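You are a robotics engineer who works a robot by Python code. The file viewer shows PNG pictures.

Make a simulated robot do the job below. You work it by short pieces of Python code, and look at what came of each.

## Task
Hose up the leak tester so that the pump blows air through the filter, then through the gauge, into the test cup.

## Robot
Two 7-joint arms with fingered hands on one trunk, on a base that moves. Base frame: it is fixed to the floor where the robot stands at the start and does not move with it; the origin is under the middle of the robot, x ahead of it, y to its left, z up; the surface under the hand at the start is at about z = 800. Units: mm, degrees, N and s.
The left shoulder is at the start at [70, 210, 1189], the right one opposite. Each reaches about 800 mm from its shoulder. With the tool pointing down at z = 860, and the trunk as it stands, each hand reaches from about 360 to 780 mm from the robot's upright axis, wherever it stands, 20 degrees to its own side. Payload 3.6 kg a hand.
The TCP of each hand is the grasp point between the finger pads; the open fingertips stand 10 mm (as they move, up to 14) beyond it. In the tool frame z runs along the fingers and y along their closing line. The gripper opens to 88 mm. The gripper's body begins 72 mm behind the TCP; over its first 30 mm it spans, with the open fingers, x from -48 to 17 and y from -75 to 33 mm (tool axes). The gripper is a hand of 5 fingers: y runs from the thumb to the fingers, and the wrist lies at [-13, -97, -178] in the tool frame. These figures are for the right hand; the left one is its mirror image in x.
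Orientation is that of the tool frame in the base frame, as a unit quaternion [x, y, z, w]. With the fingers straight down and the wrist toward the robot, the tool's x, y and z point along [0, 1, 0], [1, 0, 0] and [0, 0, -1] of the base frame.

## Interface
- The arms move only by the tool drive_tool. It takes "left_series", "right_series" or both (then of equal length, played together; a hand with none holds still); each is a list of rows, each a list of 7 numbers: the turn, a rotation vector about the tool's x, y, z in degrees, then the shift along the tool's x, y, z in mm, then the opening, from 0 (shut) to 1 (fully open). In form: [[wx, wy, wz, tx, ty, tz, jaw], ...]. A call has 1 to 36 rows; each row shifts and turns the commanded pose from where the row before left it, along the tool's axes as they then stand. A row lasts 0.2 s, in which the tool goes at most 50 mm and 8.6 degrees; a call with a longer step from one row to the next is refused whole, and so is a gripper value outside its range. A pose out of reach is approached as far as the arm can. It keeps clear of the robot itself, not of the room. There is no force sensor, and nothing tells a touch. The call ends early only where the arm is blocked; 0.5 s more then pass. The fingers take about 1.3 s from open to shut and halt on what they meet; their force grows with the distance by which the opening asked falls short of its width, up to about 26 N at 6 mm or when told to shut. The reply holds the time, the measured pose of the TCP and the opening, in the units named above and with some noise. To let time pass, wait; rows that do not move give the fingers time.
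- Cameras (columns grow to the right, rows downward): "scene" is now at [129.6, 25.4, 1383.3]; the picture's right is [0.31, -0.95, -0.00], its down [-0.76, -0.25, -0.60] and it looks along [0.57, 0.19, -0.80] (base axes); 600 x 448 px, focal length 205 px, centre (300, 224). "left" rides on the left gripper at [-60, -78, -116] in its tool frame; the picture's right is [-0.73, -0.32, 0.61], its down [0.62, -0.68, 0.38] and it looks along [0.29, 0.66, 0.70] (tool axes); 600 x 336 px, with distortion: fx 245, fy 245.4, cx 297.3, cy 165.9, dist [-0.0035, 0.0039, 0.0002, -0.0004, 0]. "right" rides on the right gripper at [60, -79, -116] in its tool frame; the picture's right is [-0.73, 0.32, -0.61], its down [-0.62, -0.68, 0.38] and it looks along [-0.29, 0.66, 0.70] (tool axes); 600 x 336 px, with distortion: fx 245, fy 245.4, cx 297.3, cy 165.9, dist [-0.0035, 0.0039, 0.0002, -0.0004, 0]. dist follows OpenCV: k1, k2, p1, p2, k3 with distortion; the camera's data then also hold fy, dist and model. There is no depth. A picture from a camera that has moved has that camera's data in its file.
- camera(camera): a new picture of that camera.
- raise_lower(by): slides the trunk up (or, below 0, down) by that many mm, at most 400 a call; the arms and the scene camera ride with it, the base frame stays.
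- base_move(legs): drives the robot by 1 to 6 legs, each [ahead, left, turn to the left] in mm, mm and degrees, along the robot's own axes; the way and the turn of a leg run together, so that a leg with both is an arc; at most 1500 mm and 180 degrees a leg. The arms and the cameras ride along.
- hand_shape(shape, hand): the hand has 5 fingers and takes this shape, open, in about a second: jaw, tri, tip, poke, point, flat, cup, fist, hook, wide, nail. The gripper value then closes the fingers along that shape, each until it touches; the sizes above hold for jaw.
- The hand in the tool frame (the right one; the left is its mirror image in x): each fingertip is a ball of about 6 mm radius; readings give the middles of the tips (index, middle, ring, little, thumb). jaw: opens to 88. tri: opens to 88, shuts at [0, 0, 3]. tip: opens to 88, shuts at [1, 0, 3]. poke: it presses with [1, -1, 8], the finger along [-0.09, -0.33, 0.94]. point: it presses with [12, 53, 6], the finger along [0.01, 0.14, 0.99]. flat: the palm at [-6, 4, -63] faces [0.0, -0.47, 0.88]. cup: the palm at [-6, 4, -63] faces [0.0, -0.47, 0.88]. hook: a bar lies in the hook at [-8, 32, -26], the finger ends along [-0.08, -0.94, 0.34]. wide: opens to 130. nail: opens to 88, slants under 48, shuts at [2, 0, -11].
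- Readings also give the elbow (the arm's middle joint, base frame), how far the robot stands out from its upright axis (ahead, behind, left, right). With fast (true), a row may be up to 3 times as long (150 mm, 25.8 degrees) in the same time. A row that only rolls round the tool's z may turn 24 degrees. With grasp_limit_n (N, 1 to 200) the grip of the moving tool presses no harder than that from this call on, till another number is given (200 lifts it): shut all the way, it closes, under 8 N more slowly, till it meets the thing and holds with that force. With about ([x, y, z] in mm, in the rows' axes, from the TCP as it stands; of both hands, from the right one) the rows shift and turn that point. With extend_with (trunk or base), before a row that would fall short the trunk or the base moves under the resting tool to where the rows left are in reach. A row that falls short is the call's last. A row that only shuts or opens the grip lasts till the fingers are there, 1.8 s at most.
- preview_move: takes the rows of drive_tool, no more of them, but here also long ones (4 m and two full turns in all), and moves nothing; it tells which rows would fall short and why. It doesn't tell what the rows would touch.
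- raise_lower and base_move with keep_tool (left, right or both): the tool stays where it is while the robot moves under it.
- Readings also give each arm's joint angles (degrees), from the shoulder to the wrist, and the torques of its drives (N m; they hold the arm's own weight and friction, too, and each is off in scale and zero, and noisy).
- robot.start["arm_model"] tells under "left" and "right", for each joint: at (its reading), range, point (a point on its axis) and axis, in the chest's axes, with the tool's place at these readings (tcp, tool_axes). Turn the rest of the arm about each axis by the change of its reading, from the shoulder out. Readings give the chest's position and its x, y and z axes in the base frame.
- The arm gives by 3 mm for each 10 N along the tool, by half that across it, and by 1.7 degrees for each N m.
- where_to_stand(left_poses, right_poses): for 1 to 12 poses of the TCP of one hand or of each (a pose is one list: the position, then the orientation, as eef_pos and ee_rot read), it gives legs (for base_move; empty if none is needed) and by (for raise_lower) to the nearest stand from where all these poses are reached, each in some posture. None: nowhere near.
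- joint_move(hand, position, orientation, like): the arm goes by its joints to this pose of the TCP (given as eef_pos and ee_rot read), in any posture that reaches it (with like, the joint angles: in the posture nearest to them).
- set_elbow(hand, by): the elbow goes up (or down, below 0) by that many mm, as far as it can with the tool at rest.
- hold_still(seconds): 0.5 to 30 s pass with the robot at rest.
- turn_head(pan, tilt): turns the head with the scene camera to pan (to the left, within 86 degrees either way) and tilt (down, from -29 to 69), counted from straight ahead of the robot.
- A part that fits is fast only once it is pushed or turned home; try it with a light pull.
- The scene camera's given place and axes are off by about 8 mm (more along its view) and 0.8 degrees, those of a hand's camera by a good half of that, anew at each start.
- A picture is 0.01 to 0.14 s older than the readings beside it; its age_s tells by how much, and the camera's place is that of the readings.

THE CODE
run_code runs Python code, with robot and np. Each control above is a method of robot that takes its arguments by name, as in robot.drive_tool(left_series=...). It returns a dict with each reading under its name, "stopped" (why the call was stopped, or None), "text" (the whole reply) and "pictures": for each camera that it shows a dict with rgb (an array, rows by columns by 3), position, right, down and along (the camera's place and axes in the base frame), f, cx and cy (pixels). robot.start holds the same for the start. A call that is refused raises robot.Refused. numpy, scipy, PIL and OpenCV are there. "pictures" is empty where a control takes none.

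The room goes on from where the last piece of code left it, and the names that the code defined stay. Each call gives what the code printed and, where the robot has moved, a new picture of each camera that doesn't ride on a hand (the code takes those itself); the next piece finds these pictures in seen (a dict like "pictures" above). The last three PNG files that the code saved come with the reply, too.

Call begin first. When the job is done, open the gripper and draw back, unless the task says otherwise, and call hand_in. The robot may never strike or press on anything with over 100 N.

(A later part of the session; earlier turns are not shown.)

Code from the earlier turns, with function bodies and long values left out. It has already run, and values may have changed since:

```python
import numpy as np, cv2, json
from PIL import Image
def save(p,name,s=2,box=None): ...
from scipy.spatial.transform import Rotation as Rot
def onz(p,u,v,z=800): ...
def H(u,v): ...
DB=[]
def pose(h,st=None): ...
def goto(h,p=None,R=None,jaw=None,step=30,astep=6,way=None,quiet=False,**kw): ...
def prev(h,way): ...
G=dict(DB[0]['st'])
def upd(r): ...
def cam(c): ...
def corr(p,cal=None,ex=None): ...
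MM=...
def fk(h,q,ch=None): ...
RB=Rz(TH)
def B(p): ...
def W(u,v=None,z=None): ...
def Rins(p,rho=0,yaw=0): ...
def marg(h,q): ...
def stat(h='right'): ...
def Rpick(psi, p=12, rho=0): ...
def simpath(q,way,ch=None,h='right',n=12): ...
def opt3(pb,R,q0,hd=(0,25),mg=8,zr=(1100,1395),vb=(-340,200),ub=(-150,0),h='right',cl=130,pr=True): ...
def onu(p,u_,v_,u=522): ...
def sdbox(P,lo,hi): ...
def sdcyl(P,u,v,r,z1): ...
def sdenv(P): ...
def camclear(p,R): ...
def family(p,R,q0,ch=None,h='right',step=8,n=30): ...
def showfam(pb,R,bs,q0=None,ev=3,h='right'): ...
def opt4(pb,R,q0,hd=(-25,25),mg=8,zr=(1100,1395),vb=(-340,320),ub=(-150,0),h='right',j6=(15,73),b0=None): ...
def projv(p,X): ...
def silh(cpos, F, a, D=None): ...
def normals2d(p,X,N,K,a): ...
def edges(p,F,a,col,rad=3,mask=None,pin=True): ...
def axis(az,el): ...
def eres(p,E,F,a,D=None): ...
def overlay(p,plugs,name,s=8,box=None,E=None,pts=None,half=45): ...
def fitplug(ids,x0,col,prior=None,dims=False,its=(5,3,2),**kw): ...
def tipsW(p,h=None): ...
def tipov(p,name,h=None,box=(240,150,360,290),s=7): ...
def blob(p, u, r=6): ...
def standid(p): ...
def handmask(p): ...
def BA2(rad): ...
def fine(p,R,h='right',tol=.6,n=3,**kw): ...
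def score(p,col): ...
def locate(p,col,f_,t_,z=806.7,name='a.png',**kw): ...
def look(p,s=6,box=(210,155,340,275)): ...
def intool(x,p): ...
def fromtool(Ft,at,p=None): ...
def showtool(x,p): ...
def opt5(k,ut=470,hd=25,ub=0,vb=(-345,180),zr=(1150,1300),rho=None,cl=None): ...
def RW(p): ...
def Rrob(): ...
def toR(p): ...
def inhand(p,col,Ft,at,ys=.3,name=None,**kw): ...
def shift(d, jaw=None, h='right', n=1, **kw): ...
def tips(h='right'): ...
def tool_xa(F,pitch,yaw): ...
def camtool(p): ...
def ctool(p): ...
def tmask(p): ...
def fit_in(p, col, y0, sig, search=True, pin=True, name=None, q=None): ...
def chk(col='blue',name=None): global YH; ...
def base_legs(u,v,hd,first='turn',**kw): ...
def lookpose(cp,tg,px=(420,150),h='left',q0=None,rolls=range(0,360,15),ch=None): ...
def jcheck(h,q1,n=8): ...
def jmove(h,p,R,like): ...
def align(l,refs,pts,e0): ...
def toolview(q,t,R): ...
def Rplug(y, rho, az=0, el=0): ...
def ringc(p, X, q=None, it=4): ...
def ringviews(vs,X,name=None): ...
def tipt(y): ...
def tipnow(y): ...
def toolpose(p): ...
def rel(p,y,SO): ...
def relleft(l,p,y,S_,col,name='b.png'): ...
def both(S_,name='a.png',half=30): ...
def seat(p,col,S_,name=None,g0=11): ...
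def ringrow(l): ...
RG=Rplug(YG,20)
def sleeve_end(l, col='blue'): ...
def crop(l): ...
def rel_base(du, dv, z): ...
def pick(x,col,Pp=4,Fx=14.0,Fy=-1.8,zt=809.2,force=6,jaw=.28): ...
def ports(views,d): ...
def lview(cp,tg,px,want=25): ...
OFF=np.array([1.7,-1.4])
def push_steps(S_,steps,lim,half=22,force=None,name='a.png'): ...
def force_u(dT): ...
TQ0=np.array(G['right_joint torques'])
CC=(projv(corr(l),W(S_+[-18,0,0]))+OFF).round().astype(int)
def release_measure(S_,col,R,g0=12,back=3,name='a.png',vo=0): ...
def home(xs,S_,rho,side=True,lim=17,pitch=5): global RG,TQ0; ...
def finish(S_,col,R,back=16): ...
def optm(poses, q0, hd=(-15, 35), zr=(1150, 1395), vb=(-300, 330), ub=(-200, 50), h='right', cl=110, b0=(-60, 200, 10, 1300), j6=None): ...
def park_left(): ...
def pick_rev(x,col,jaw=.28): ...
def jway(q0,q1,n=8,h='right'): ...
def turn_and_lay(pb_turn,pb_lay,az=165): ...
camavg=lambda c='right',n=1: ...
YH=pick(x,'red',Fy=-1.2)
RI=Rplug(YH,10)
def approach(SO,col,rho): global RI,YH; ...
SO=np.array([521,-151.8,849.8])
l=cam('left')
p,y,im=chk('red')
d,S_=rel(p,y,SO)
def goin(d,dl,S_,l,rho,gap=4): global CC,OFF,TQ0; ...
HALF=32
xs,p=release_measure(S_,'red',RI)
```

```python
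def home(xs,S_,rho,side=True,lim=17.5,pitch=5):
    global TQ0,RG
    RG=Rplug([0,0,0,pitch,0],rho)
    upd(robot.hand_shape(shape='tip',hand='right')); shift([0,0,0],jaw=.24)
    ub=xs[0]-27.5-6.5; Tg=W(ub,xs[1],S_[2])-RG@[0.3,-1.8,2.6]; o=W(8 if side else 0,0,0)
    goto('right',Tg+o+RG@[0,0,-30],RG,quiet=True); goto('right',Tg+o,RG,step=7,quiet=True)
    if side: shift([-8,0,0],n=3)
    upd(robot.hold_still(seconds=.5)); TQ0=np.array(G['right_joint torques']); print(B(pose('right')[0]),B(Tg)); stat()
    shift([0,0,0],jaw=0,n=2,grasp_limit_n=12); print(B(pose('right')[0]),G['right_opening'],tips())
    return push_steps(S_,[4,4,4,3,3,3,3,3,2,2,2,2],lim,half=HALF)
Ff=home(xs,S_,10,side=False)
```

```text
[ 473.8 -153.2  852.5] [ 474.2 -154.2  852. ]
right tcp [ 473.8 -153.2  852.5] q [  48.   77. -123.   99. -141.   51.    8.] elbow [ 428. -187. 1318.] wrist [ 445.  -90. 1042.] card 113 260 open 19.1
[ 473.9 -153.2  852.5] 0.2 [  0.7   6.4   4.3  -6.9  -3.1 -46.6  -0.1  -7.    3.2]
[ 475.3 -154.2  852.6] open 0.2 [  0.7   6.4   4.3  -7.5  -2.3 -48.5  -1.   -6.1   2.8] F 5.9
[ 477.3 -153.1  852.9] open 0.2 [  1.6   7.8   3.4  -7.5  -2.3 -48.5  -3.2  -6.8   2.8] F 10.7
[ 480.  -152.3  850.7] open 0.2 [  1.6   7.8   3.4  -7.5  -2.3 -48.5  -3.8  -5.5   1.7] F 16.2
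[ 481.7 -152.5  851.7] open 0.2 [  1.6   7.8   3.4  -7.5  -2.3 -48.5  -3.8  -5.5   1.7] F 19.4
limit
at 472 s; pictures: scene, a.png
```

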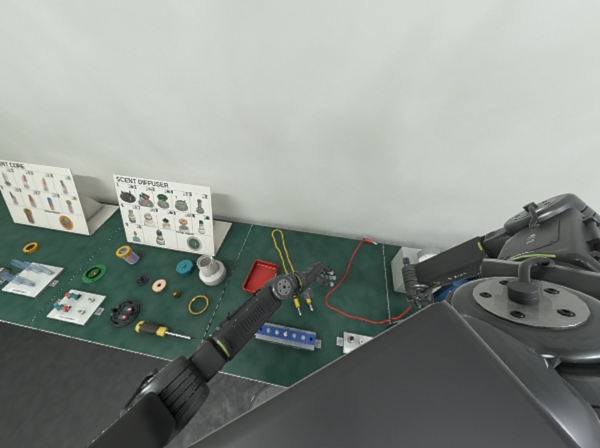

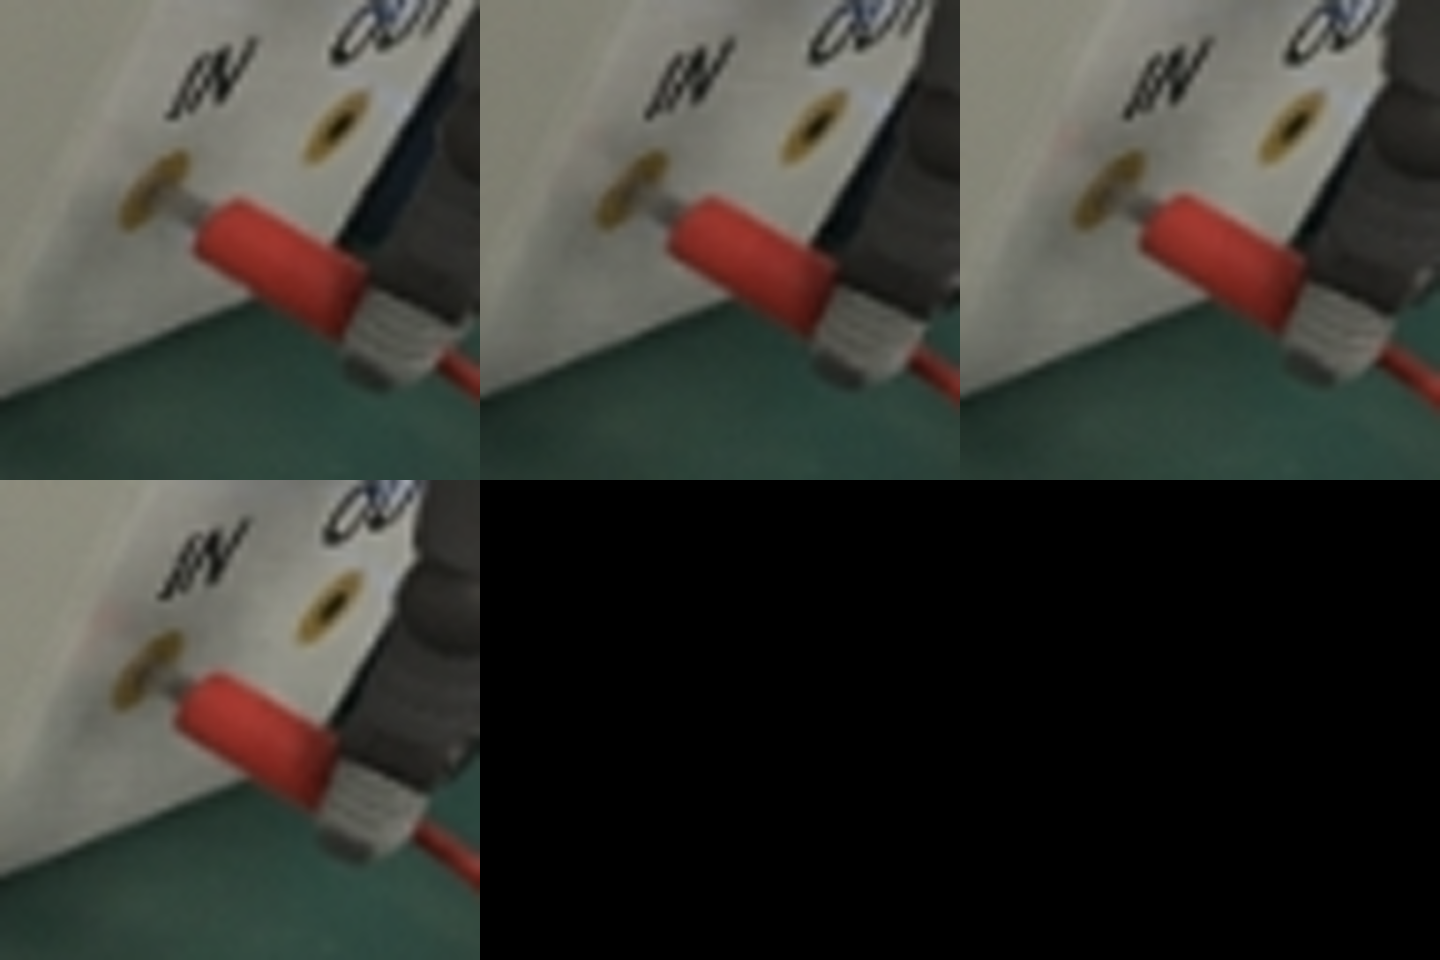

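```python
def force3(n=3):
    T=[]
    for i in range(n): upd(robot.hold_still(seconds=.5)); T.append(G['right_joint torques'])
    dT=np.mean(T,0)-TQ0; p_,R_,pts,ax=fk('right',G['right_joint angles']); J=np.cross(ax,p_-pts)@RB/1000
    w=np.array([.5,.5,.7,1.5,4,4,4]); F=np.linalg.lstsq(J*w[:,None],dT*w,rcond=None)[0]; print('dT',dT,'F(u,v,z)',F); return F
force3(2)
ls=[d for d in DB if d['cam']=='left']; l=cam('left'); l_0=ls[-14]
def shiftof(a,b,box):
    g=lambda p:cv2.cvtColor(p['rgb'][box[1]:box[3],box[0]:box[2]],cv2.COLOR_RGB2GRAY).astype(np.float32)
    M=np.eye(2,3,dtype=np.float32); cv2.findTransformECC(g(a),g(b),M,cv2.MOTION_TRANSLATION); return M[:,2]
with np.printoptions(precision=2): print('gauge',shiftof(l_0,l,(365,90,430,190)),'far plug',shiftof(l_0,l,(285,135,340,160)),'pump',shiftof(l_0,l,(475,92,500,105)))
save(l,'a.png')
```

```text
dT [ 5.2  2.3  4.  -4.6 -1.7  0.6  0.3] F(u,v,z) [12.6 -1.9  1.8]
gauge [-0.51  0.13] far plug [-0.1   0.17] pump [-0.79 -0.01]
at 473 s; pictures: scene, a.png
```

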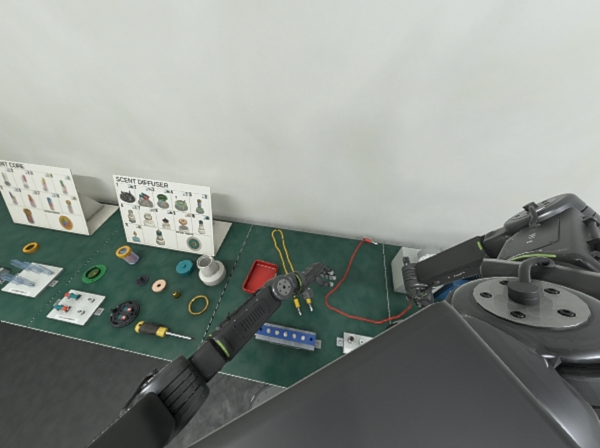

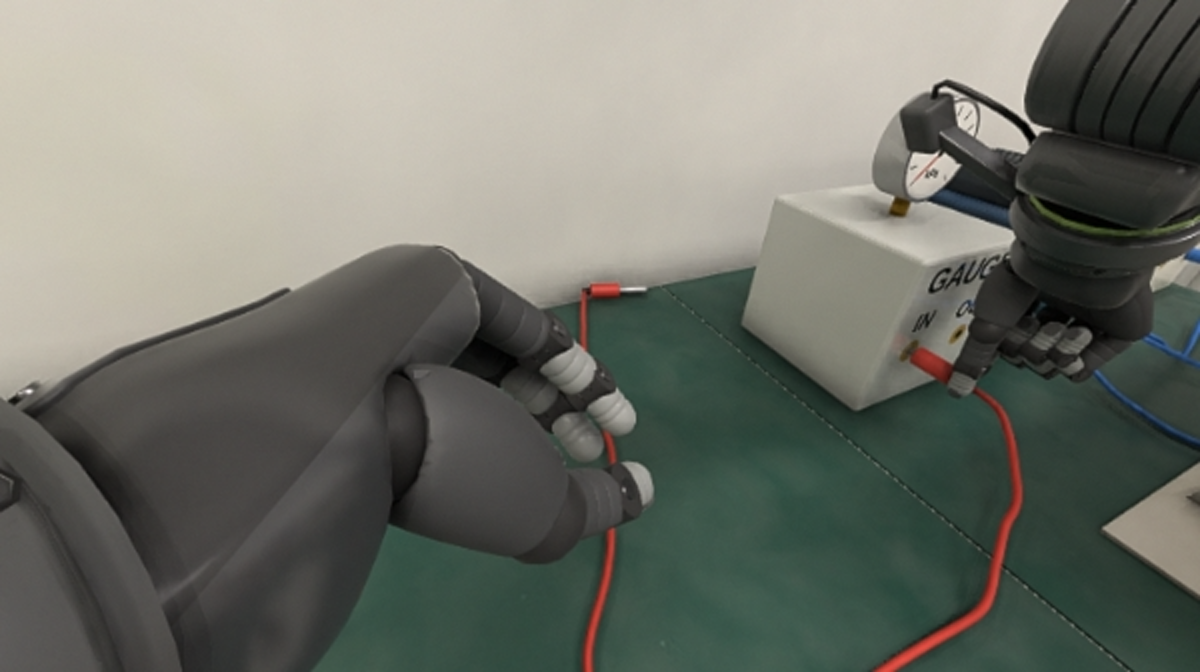

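```python
def push_home(S_,steps,lim=17.5,name='a.png'):
    ims=[];half=HALF;c=CC
    for d_ in steps:
        shift([d_,0,0],n=2); upd(robot.hold_still(seconds=1)); Fz=force_u(np.array(G['right_joint torques'])-TQ0); print(B(pose('right')[0]),tips(),'F %.1f'%Fz)
        ims.append(cv2.resize(overlay(cam('left'),[],None,12,(c[0]-half,c[1]-half,c[0]+half,c[1]+half)),(400,400),interpolation=cv2.INTER_AREA))
        if Fz>lim: print('limit'); break
    ims+=[np.zeros_like(ims[0])]*(-len(ims)%4)
    Image.fromarray(np.vstack([np.hstack(ims[i:i+4]) for i in range(0,len(ims),4)])).save(name); return Fz
push_home(S_,[3,3,2,2,2,2,2],19)
```

```text
[ 487.6 -153.9  851.1] [  0.6   6.3   4.   -7.5  -2.3 -48.5  -4.1  -5.7   2.7] F 15.4
[ 489.7 -152.5  853.1] [  0.6   6.3   4.   -7.5  -2.3 -48.5  -4.1  -5.7   2.7] F 16.1
[ 491.2 -152.9  851.3] [  0.6   6.3   4.   -7.5  -2.3 -48.5  -4.1  -5.7   2.7] F 17.6
[ 491.5 -152.9  851.3] [  0.6   6.3   4.   -7.5  -2.3 -48.5  -3.9  -6.1   2.2] F 20.6
limit
at 480 s; pictures: scene, a.png
```

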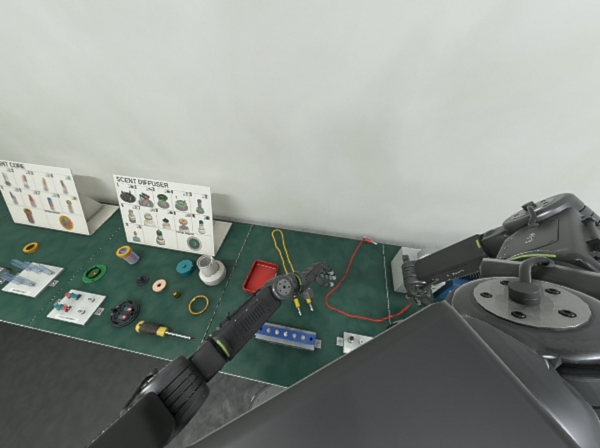

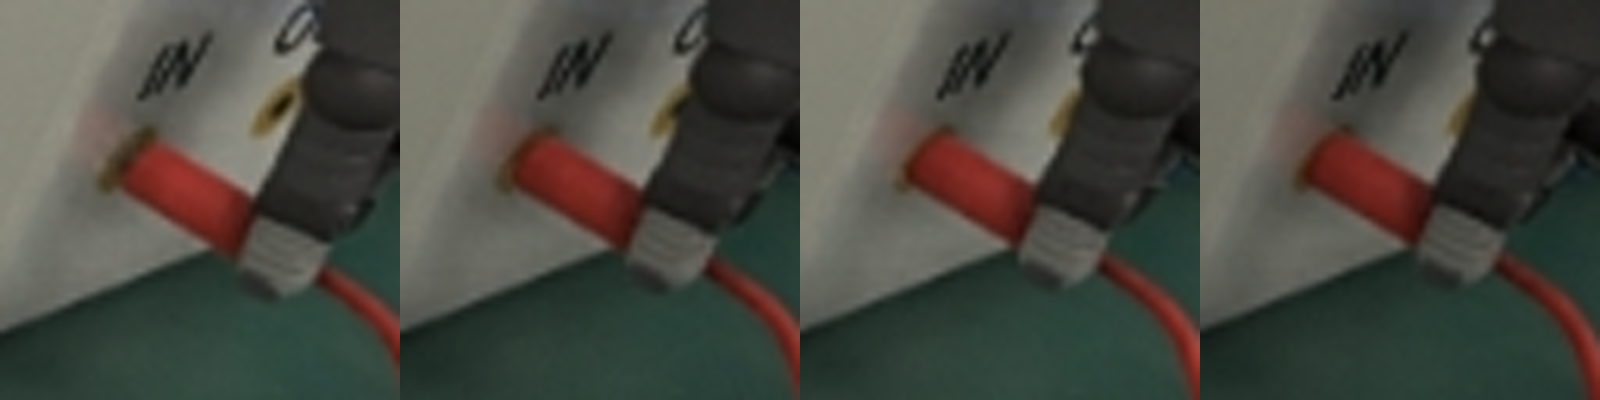

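```python
finish(S_,'red',RI,back=12)
l=DB[-1]; q=corr(l); print(B(onz(q,*H(619,290),807)),B(onz(q,*H(646,289),807)),[B(onz(q,*H(*u),802.5)).round() for u in[(585,295),(585,345),(612,455),(612,560),(590,660)]])
```

```text
unloaded F 1.5
right tcp [ 453.3 -159.3  883.9] q [  50.   84. -121.  106. -138.   54.    5.] elbow [ 412. -211. 1344.] wrist [ 436.  -96. 1076.] card 110 282 open 25.4
fit [ 520.3 -151.8  849.8    0.7    0.1] n [33] med res 0.18
gap 0.5474366268526865
[742.9 -41.8 807. ] [735.1 -68.8 807. ] [array([753.,  -9., 802.]), array([677.,  29., 802.]), array([561.,  66., 802.]), array([498., 101., 802.]), array([461., 133., 802.])]
at 485 s; pictures: scene, a.png, b.png
```

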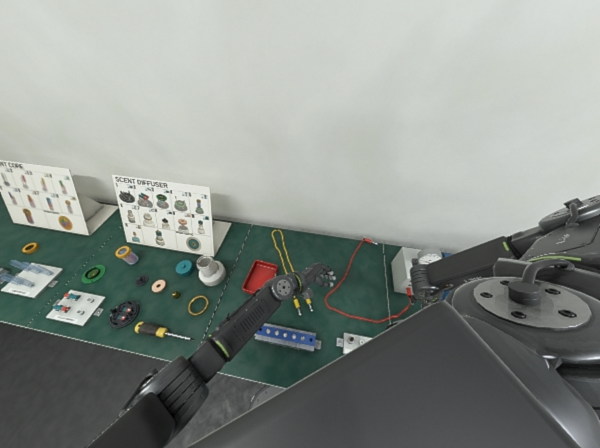

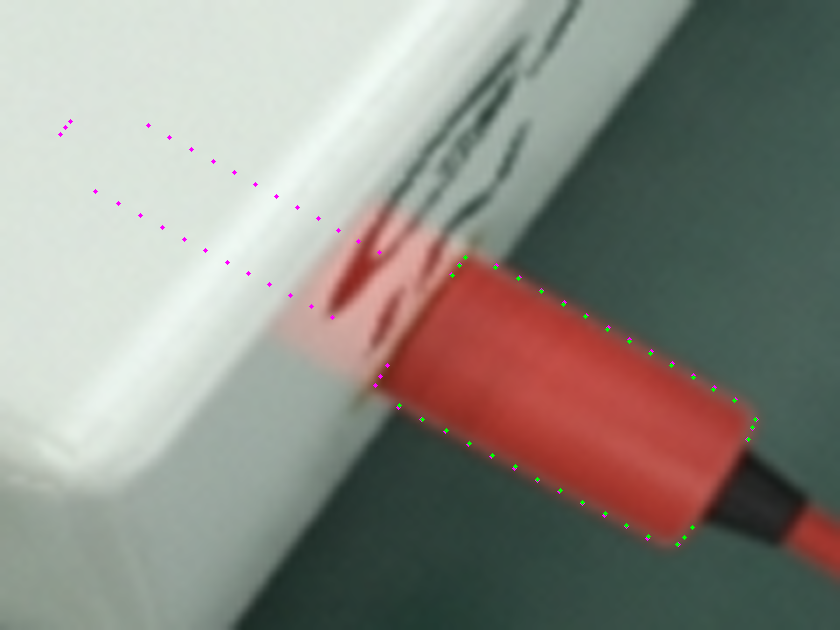

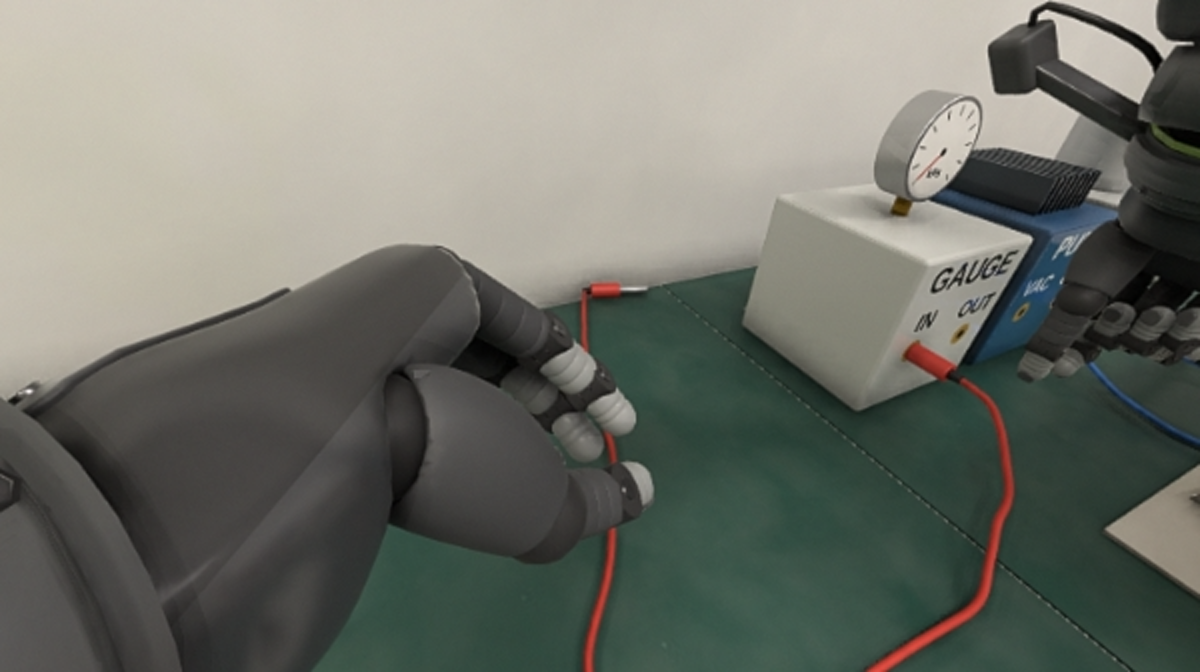

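```python
park_left()
goto('right',way=[(W(455,-120,930),RI),(W(480,20,930),Rpick(-10,15,10))],quiet=True); stat()
for pb,pt in(([650,38,809],25),([650,38,809],35),([620,48,809],25)):
    print(pb,pt,prev('right',[(W(pb[0]-20,pb[1],880),Rpick(-18,pt)),(W(pb),Rpick(-18,pt)),(W(pb[0]-200,pb[1]+25,809),Rpick(-10,pt))]).split('\n')[0][:200])
goto('right',W(600,50,890),Rpick(-18,25),quiet=True); stat(); upd(robot.hold_still(seconds=.5)); a=cam('right'); save(a,'a.png')
```

```text
left tcp [ 271.9  579.5 1193.2] q [ 27.  75. -34. 116. 110. -45.   0.] elbow [-147.  642. 1321.] wrist [ 144.  676. 1321.] card 906 733 open 7.4
right tcp [480.1  21.5 927.5] q [  65.   64. -122.  116. -131.   80.   33.] elbow [ 474. -116. 1312.] wrist [ 433.   93. 1112.] card 237 277 open 25.4
[650, 38, 809] 25 every row is in reach
[650, 38, 809] 35 every row is in reach
[620, 48, 809] 25 every row is in reach
right tcp [598.7  48.8 891. ] q [  69.   40. -129.   78. -113.   79.   28.] elbow [ 499.    2. 1287.] wrist [ 544.  166. 1048.] card 309 310 open 25.4
at 493 s; pictures: scene, a.png
```

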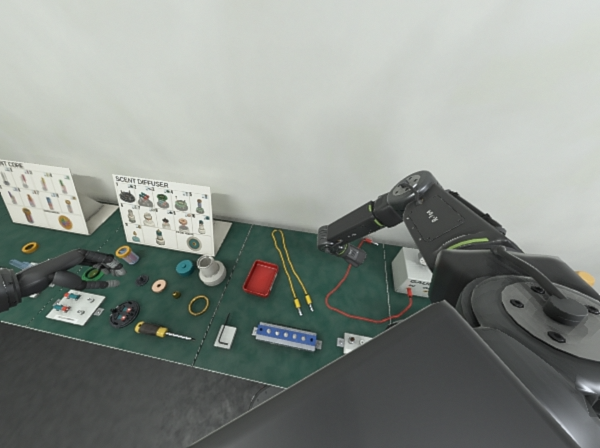

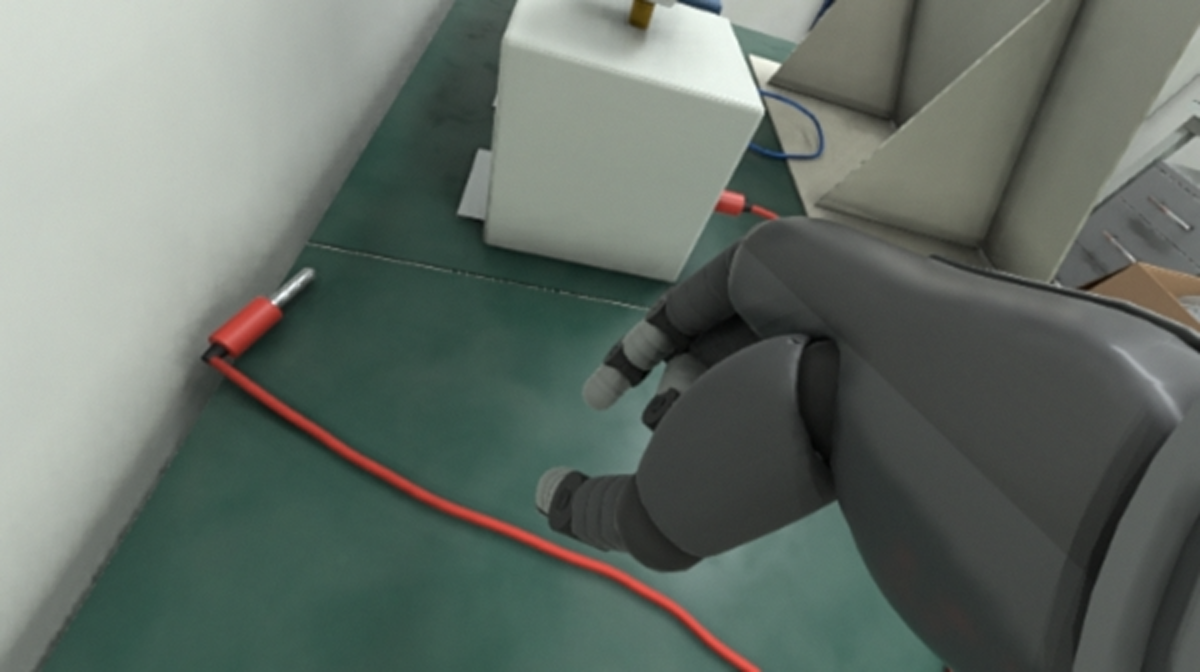

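```python
def hosepts(p,col,z=802.3,thr=45,box=None):
    s,_=score(p,col); q=corr(p); yy,xx=np.nonzero(s>thr); Pp=np.array([B(onz(q,x_,y_,z)) for x_,y_ in zip(xx,yy)]); return Pp
Pp=hosepts(a,'red'); sel=Pp[(Pp[:,0]>630)&(Pp[:,0]<670)&(abs(Pp[:,1]-35)<40)]; k_=np.polyfit(sel[:,0]-650,sel[:,1],1); print(k_,len(sel))
azh=np.degrees(np.arctan(k_[0])); Rh=Rpick(azh,25); T=W(650,k_[1],0)-Rh@[0.3,-1.2,3.2]
goto('right',np.r_[T[:2],835],Rh,jaw=.25,quiet=True); goto('right',np.r_[T[:2],816],Rh,step=7,quiet=True); upd(robot.hold_still(seconds=.5)); stat()
c=cam('right'); Pp=hosepts(c,'red'); t,R=toolpose(c); Pt=(Pp@RB.T-t)@R; sel=Pt[(abs(Pt[:,0])<20)&(abs(Pt[:,1])<20)]; print('hose y in tool',sel[:,1].mean(),len(sel),'tcp z',t[2])
shift(B(R@[0,sel[:,1].mean()+1.2,0])); shift([0,0,808.3-t[2]],n=3); shift([0,0,0],jaw=0,n=2,grasp_limit_n=6); print(G['right_opening'],tips(),B(pose('right')[0]))
c2=cam('right'); shift([-25,4,1],n=5); c3=cam('right'); Image.fromarray(np.hstack([look(c,4),look(c2,4),look(c3,4)])).save('a.png'); save(c3,'b.png')
```

```text
[-0.4 40.3] 276
right tcp [647.   39.1 816.5] q [  53.   25. -123.   34. -104.   68.    7.] elbow [ 452.   60. 1205.] wrist [600. 159. 973.] card 285 284 open 25.4
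hose y in tool -2.0376370255116987 352 tcp z 817.0997434416377
0.0 [ -0.1   3.3   2.8  -6.7  -3.7 -40.    0.9  -4.3   3.1] [647.2  41.3 810. ]
at 501 s; pictures: scene, a.png, b.png
```

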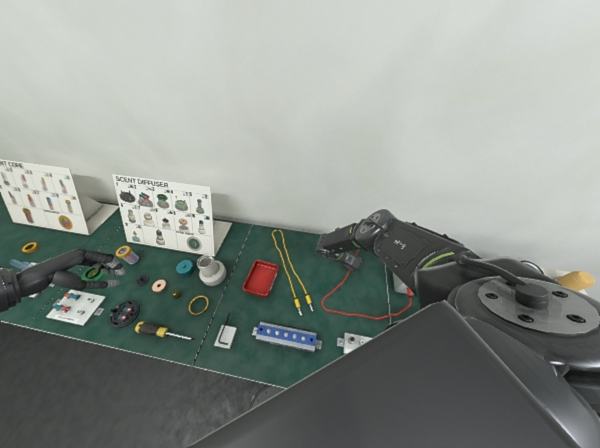

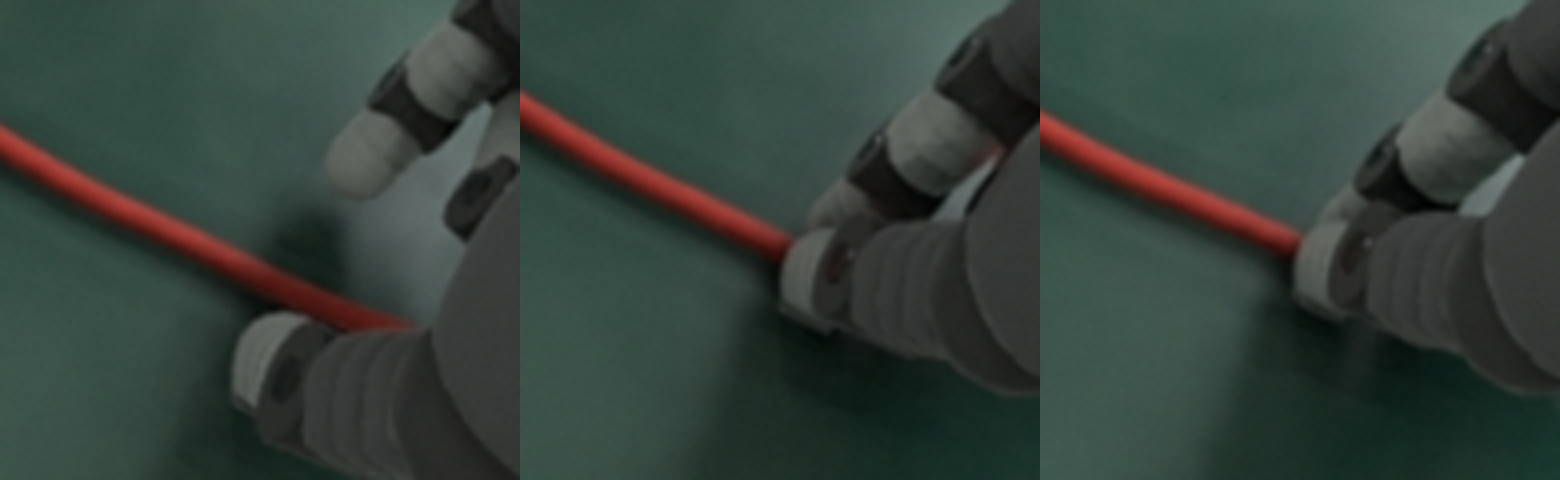

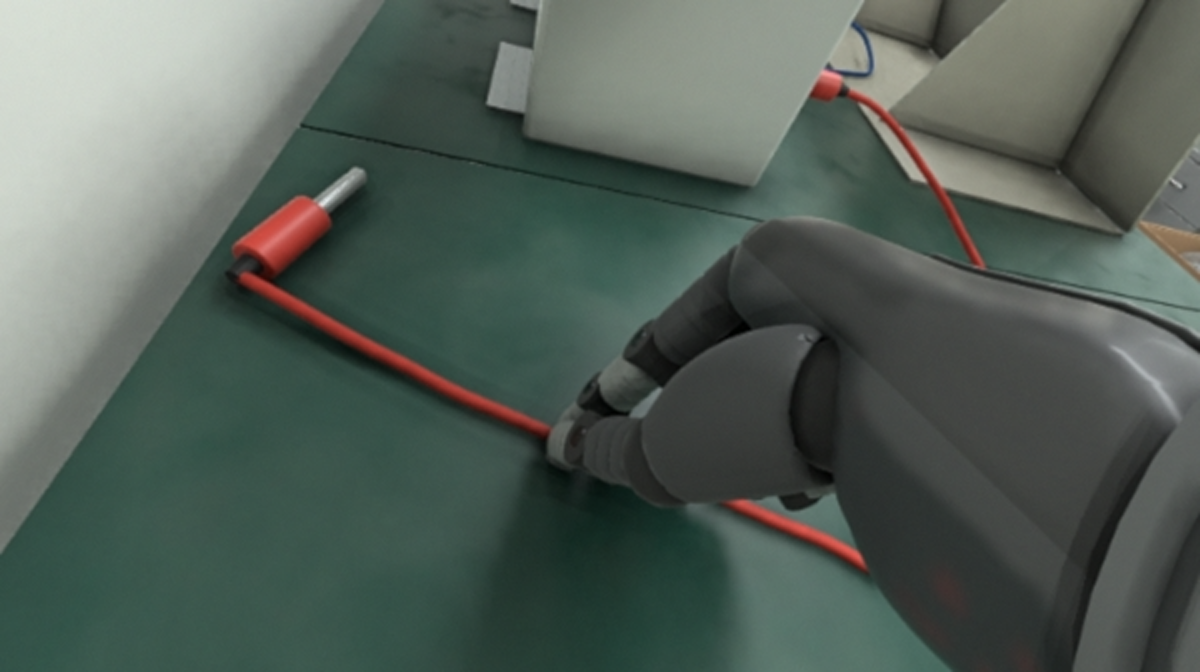

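```python
shift([-60,15,1],n=8); c=cam('right'); save(c,'b.png',1); shift([-55,20,0],n=8); stat(); c=cam('right'); save(c,'a.png')
```

```text
right tcp [507.9  78.9 810.6] q [  56.   28. -129.   70. -111.   75.   40.] elbow [ 465.   52. 1221.] wrist [461. 198. 967.] card 291 290 open 0.0
at 507 s; pictures: scene, b.png, a.png
```

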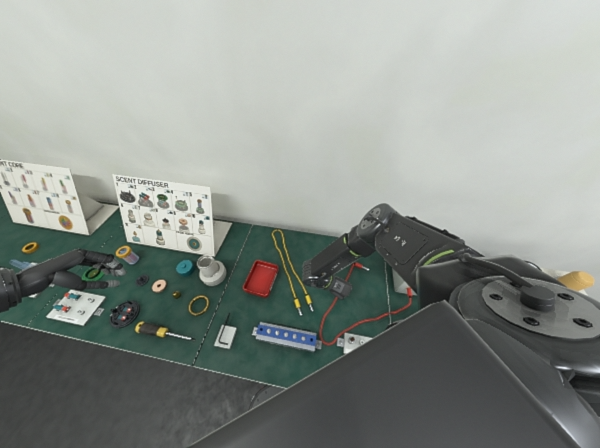

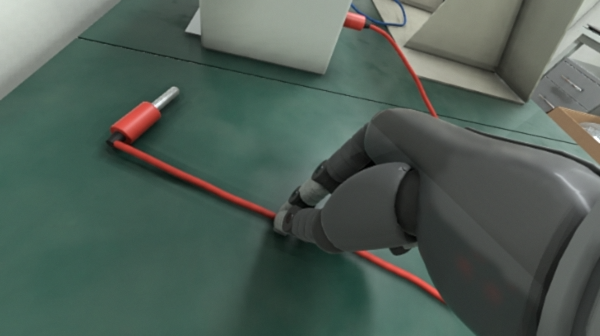

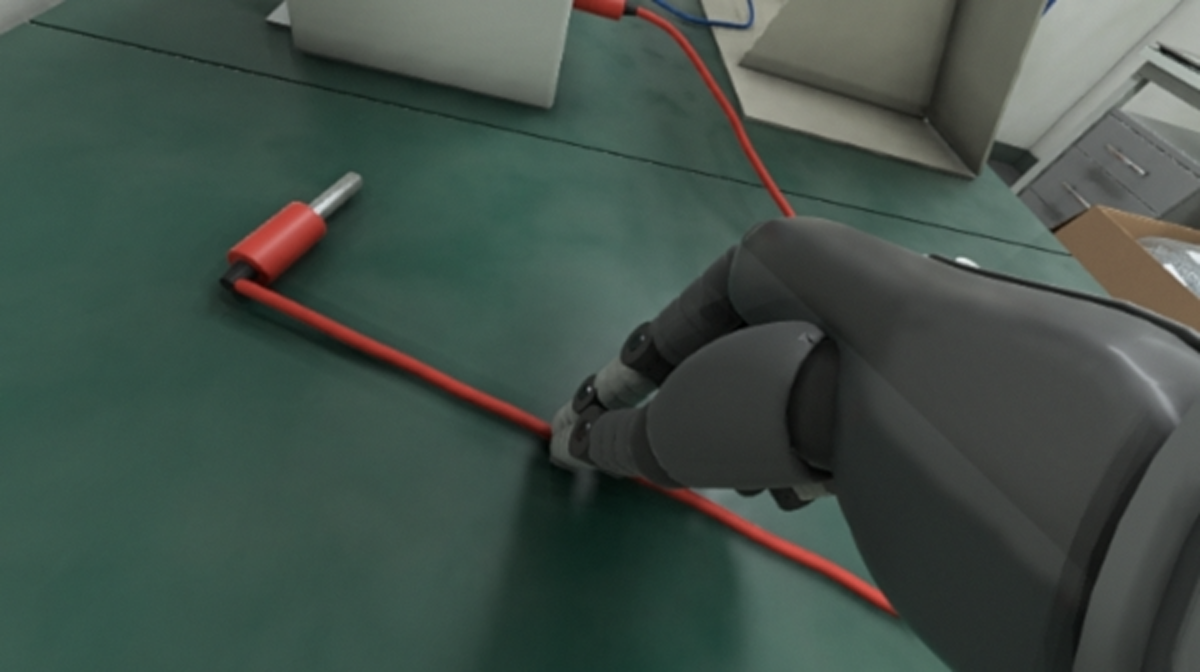

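```python
stat()
s=cam('scene'); a=cam('right'); l=cam('left')
save(s,'s.png',2); save(a,'a.png',2); save(l,'l.png',2)
```

```text
save (p, name, s=2, box=None)
ray (p, u, v)
onz (p, u, v, z=800)
proj (p, X)
tri (obs)
cam (c)
pose (h, st=None)
mkrows (p0, R0, way, jaw, step=30, astep=6)
drive (h, rows, **kw)
goto (h, p=None, R=None, jaw=None, step=30, astep=6, way=None, quiet=False, **kw)
prev (h, way)
Rz (a)
Ry (a)
Rx (a)
upd (r)
add (i, d, f=<function H at 0x7f189fd1ba60>)
corr (p, cal=None, ex=None)
BA (sig=0.7, verbose=True, extra=None)
rotm (ax, a)
chest ()
fk (h, q, ch=None)
B (p)
W (u, v=None, z=None)
ik (h, p, R, q0, ch=None, it=60)
Rins (p, rho=0, yaw=0)
chest_at (u, v, head, z)
segd (P, a, b)
carddist (h, q, ch=None)
sols (h, p, R, ch=None, n=25)
marg (h, q)
opt (h, vs, pitch, n=12, hd=(-30, 30), rr=(-30, 40), ut=486, mg=10, zr=(1100, 1395), Rf=None, ub=(-100, 0))
opt2 (vs, pitch, q0, hd=(-13, 25), rr=(-10, 35), ut=486, mg=8, zr=(1100, 1395), vb=(-360, 180), ub=(-150, 0), h='right', x0b=None)
base ()
base_to (u, v, hd=None, **kw)
trunk_to (z, **kw)
stat (h='right')
Rpick (psi, p=12, rho=0)
simpath (q, way, ch=None, h='right', n=12)
opt3 (pb, R, q0, hd=(0, 25), mg=8, zr=(1100, 1395), vb=(-340, 200), ub=(-150, 0), h='right', cl=130, pr=True)
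onu (p, u_, v_, u=522)
sdbox (P, lo, hi)
sdcyl (P, u, v, r, z1)
sdenv (P)
camclear (p, R)
family (p, R, q0, ch=None, h='right', step=8, n=30)
showfam (pb, R, bs, q0=None, ev=3, h='right')
opt4 (pb, R, q0, hd=(-25, 25), mg=8, zr=(1100, 1395), vb=(-340, 320), ub=(-150, 0), h='right', j6=(15, 73), b0=None)
projv (p, X)
silh (cpos, F, a, D=None)
score (p, col)
normals2d (p, X, N, K, a)
edges (p, F, a, col, rad=3, mask=None, pin=True)
axis (az, el)
eres (p, E, F, a, D=None)
overlay (p, plugs, name, s=8, box=None, E=None, pts=None, half=45)
fitplug (ids, x0, col, prior=None, dims=False, its=(5, 3, 2), **kw)
tipsW (p, h=None)
tipov (p, name, h=None, box=(240, 150, 360, 290), s=7)
blob (p, u, r=6)
standid (p)
handmask (p)
BA2 (rad)
fine (p, R, h='right', tol=0.6, n=3, **kw)
locate (p, col, f_, t_, z=806.7, name='a.png', **kw)
look (p, s=6, box=(210, 155, 340, 275))
intool (x, p)
fromtool (Ft, at, p=None)
showtool (x, p)
opt5 (k, ut=470, hd=25, ub=0, vb=(-345, 180), zr=(1150, 1300), rho=None, cl=None)
RW (p)
Rrob ()
toR (p)
inhand (p, col, Ft, at, ys=0.3, name=None, **kw)
shift (d, jaw=None, h='right', n=1, **kw)
tips (h='right')
tool_xa (F, pitch, yaw)
camtool (p)
ctool (p)
tmask (p)
fit_in (p, col, y0, sig, search=True, pin=True, name=None, q=None)
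chk (col='blue', name=None)
base_legs (u, v, hd, first='turn', **kw)
lookpose (cp, tg, px=(420, 150), h='left', q0=None, rolls=range(0, 360, 15), ch=None)
jcheck (h, q1, n=8)
jmove (h, p, R, like)
align (l, refs, pts, e0)
toolview (q, t, R)
Rplug (y, rho, az=0, el=0)
ringc (p, X, q=None, it=4)
ringviews (vs, X, name=None)
tipt (y)
tipnow (y)
toolpose (p)
rel (p, y, SO)
relleft (l, p, y, S_, col, name='b.png')
both (S_, name='a.png', half=30)
seat (p, col, S_, name=None, g0=11)
ringrow (l)
sleeve_end (l, col='blue')
crop (l)
rel_base (du, dv, z)
park_left ()
camavg (c='right', n=1)
pick (x, col, Pp=4, Fx=14.0, Fy=-1.8, zt=809.2, force=6, jaw=0.28)
ports (views, d)
lview (cp, tg, px, want=25)
push_steps (S_, steps, lim, half=22, force=None, name='a.png')
force_u (dT)
release_measure (S_, col, R, g0=12, back=3, name='a.png', vo=0)
home (xs, S_, rho, side=True, lim=17.5, pitch=5)
finish (S_, col, R, back=16)
optm (poses, q0, hd=(-15, 35), zr=(1150, 1395), vb=(-300, 330), ub=(-200, 50), h='right', cl=110, b0=(-60, 200, 10, 1300), j6=None)
pick_rev (x, col, jaw=0.28)
jway (q0, q1, n=8, h='right')
turn_and_lay (pb_turn, pb_lay, az=165)
approach (SO, col, rho)
goin (d, dl, S_, l, rho, gap=4)
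force3 (n=3)
shiftof (a, b, box)
push_home (S_, steps, lim=17.5, name='a.png')
hosepts (p, col, z=802.3, thr=45, box=None)
right tcp [507.9  78.9 810.6] q [  56.   28. -129.   70. -111.   75.   40.] elbow [ 465.   52. 1221.] wrist [461. 198. 967.] card 291 290 open 0.0
at 510 s; pictures: s.png, a.png, l.png
```

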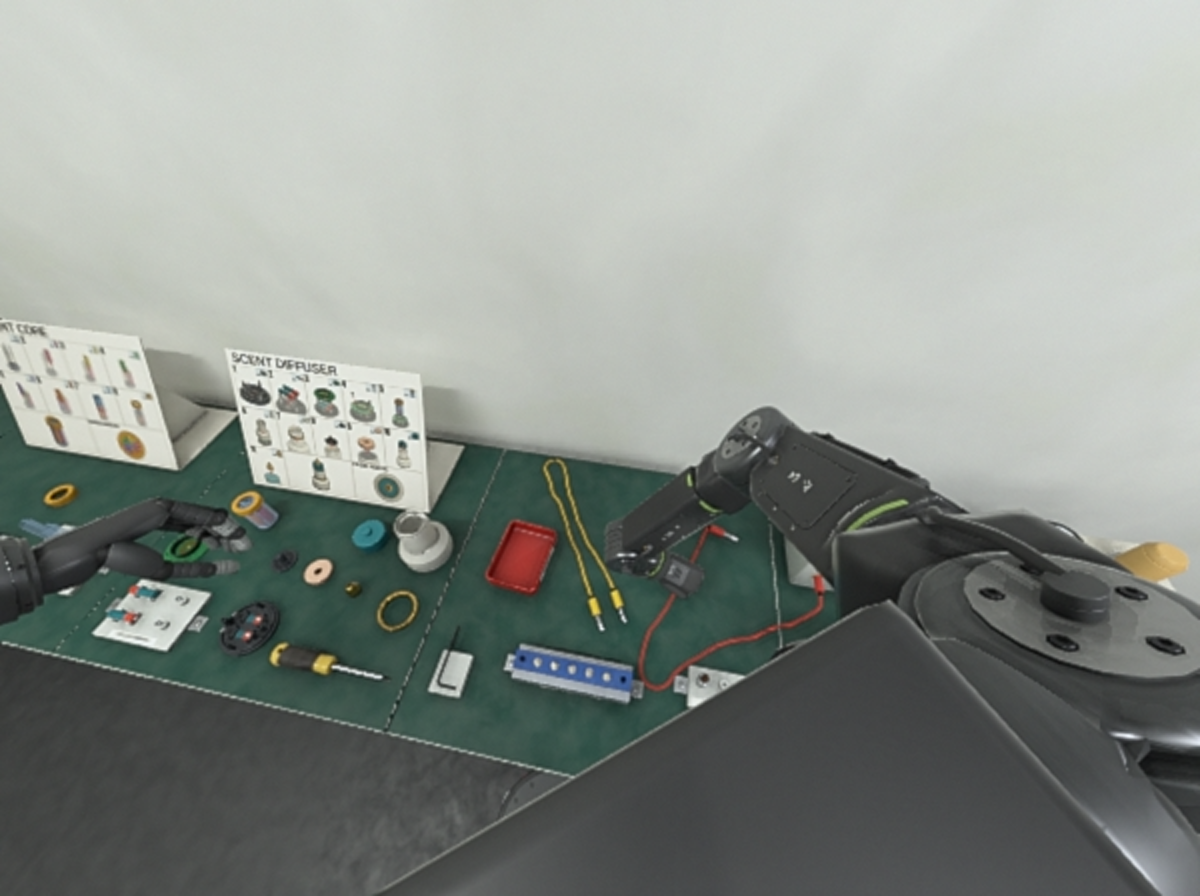

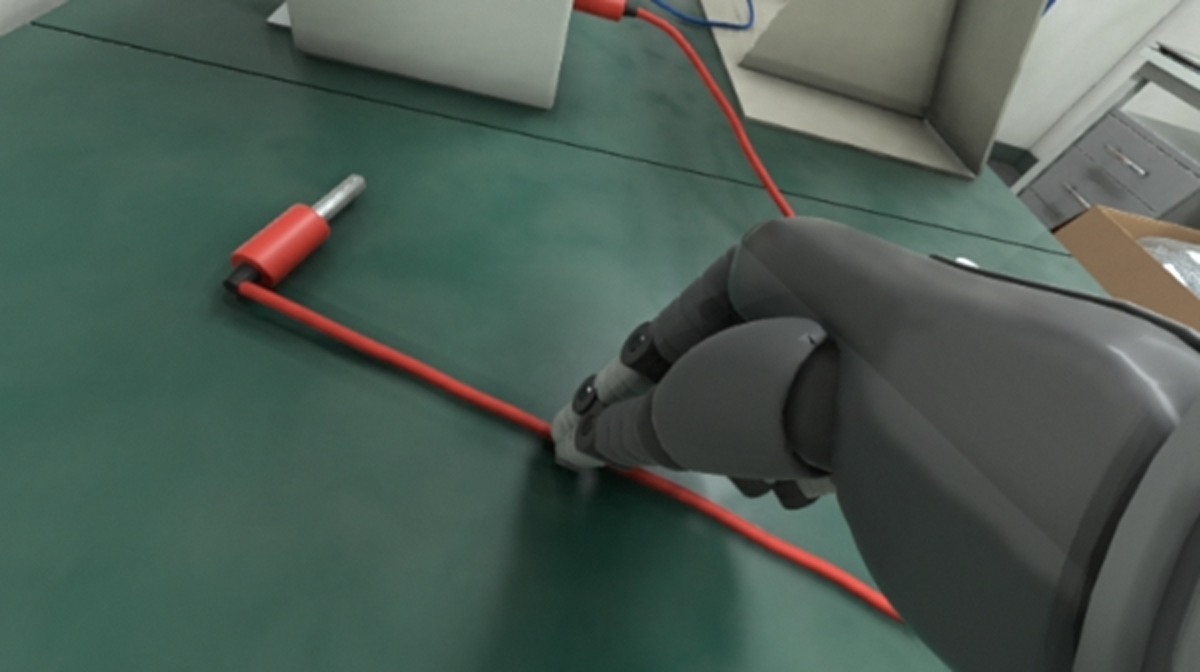

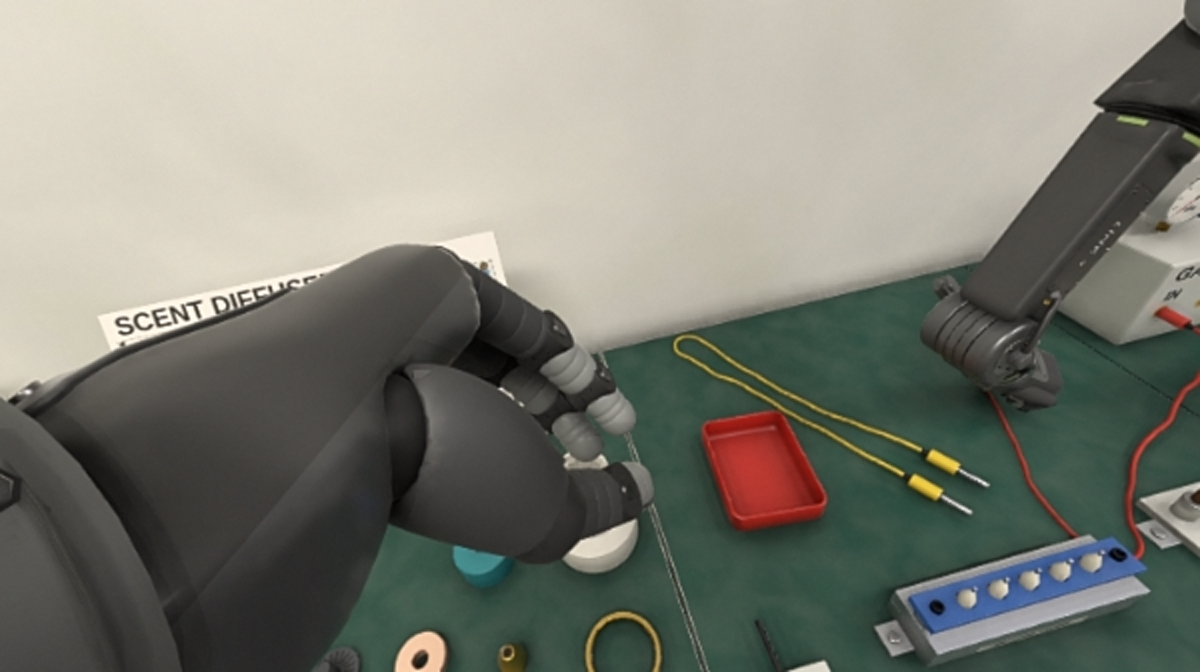

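```python
p0,R0=pose('right'); print(B(p0))
way=[(W(512,72,870),R0),(W(512,62,930),R0),(W(505,60,990),R0)]
print(prev('right',way))
out,ok=simpath(np.array(G['right_joint angles']),way); print(ok,[ (q.round(),round(marg('right',q))) for q in out[11::12]])
```

```text
[507.9  78.9 810.6]
every row is in reach
right fingertips at the last pose, as now bent (base frame): [[485.0, 170.0, 988.0], [452.0, 176.0, 1031.0], [438.0, 180.0, 1030.0], [427.0, 181.0, 1029.0], [481.0, 173.0, 986.0]]
False [(array([  65.,   35., -130.,   85., -111.,   81.,   43.]), 0), (array([  79.,   39., -139.,  100., -107.,   81.,   47.]), 0)]
at 512 s; pictures: scene
```

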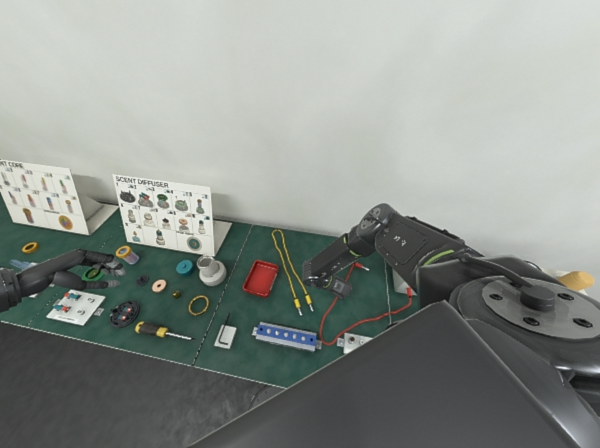

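```python
print(MM['right']['rng'])
q0=np.array(G['right_joint angles'])
for Rr,nm in [(Rins(10,20,0),'10,20,0'),(Rins(10,20,-20),'10,20,-20'),(Rins(10,10,-20),'10,10,-20'),(Rins(0,0,0),'0,0,0'),(Rins(20,0,20),'20,0,20'),(Rins(4,20,10),'4,20,10')]:
    way=[(W(512,72,860),Rot.from_rotvec(Rot.from_matrix(Rr@R0.T).as_rotvec()*.4).as_matrix()@R0),(W(505,50,990),Rr)]
    out,ok=simpath(q0,way); print(nm,ok,out[-1].round(),min(round(marg('right',q)) for q in out))
```

```text
[[ -66.  170.]
 [ -23.  147.]
 [-147.  147.]
 [   2.  144.]
 [-164.  164.]
 [ -81.   81.]
 [-172.  172.]]
10,20,0 True [  91.   71. -137.  124. -126.   71.   16.] 6
10,20,-20 True [  86.   70. -130.  121. -118.   74.   31.] 6
10,10,-20 True [  86.   63. -130.  116. -110.   81.   30.] 0
0,0,0 True [  93.   52. -142.  112. -103.   81.    9.] 0
20,0,20 False [  79.   40. -145.  110. -128.   81.   37.] 0
4,20,10 True [  94.   72. -139.  123. -123.   69.   -1.] 6
at 512 s; pictures: none, as the robot has not moved
```

```python
Rr=Rins(10,20,-10)
way=[(W(520,72,860),Rot.from_rotvec(Rot.from_matrix(Rr@R0.T).as_rotvec()*.4).as_matrix()@R0),(W(530,50,930),Rr),(W(530,40,985),Rr)]
print(prev('right',way)[:100])
goto('right',way=way,step=12,astep=3,quiet=True); upd(robot.hold_still(seconds=1.5)); stat()
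a=cam('right'); l=cam('left'); s=cam('scene'); save(a,'a.png',2); save(l,'l.png',2)
```

```text
every row is in reach
right fingertips at the last pose, as now bent (base frame): [[513.0, 158.0, 9
right tcp [529.2  38.1 985.1] q [  80.   74. -123.  118. -122.   73.   16.] elbow [ 460. -155. 1359.] wrist [ 491.   76. 1181.] card 270 306 open 0.0
at 522 s; pictures: scene, a.png, l.png
```

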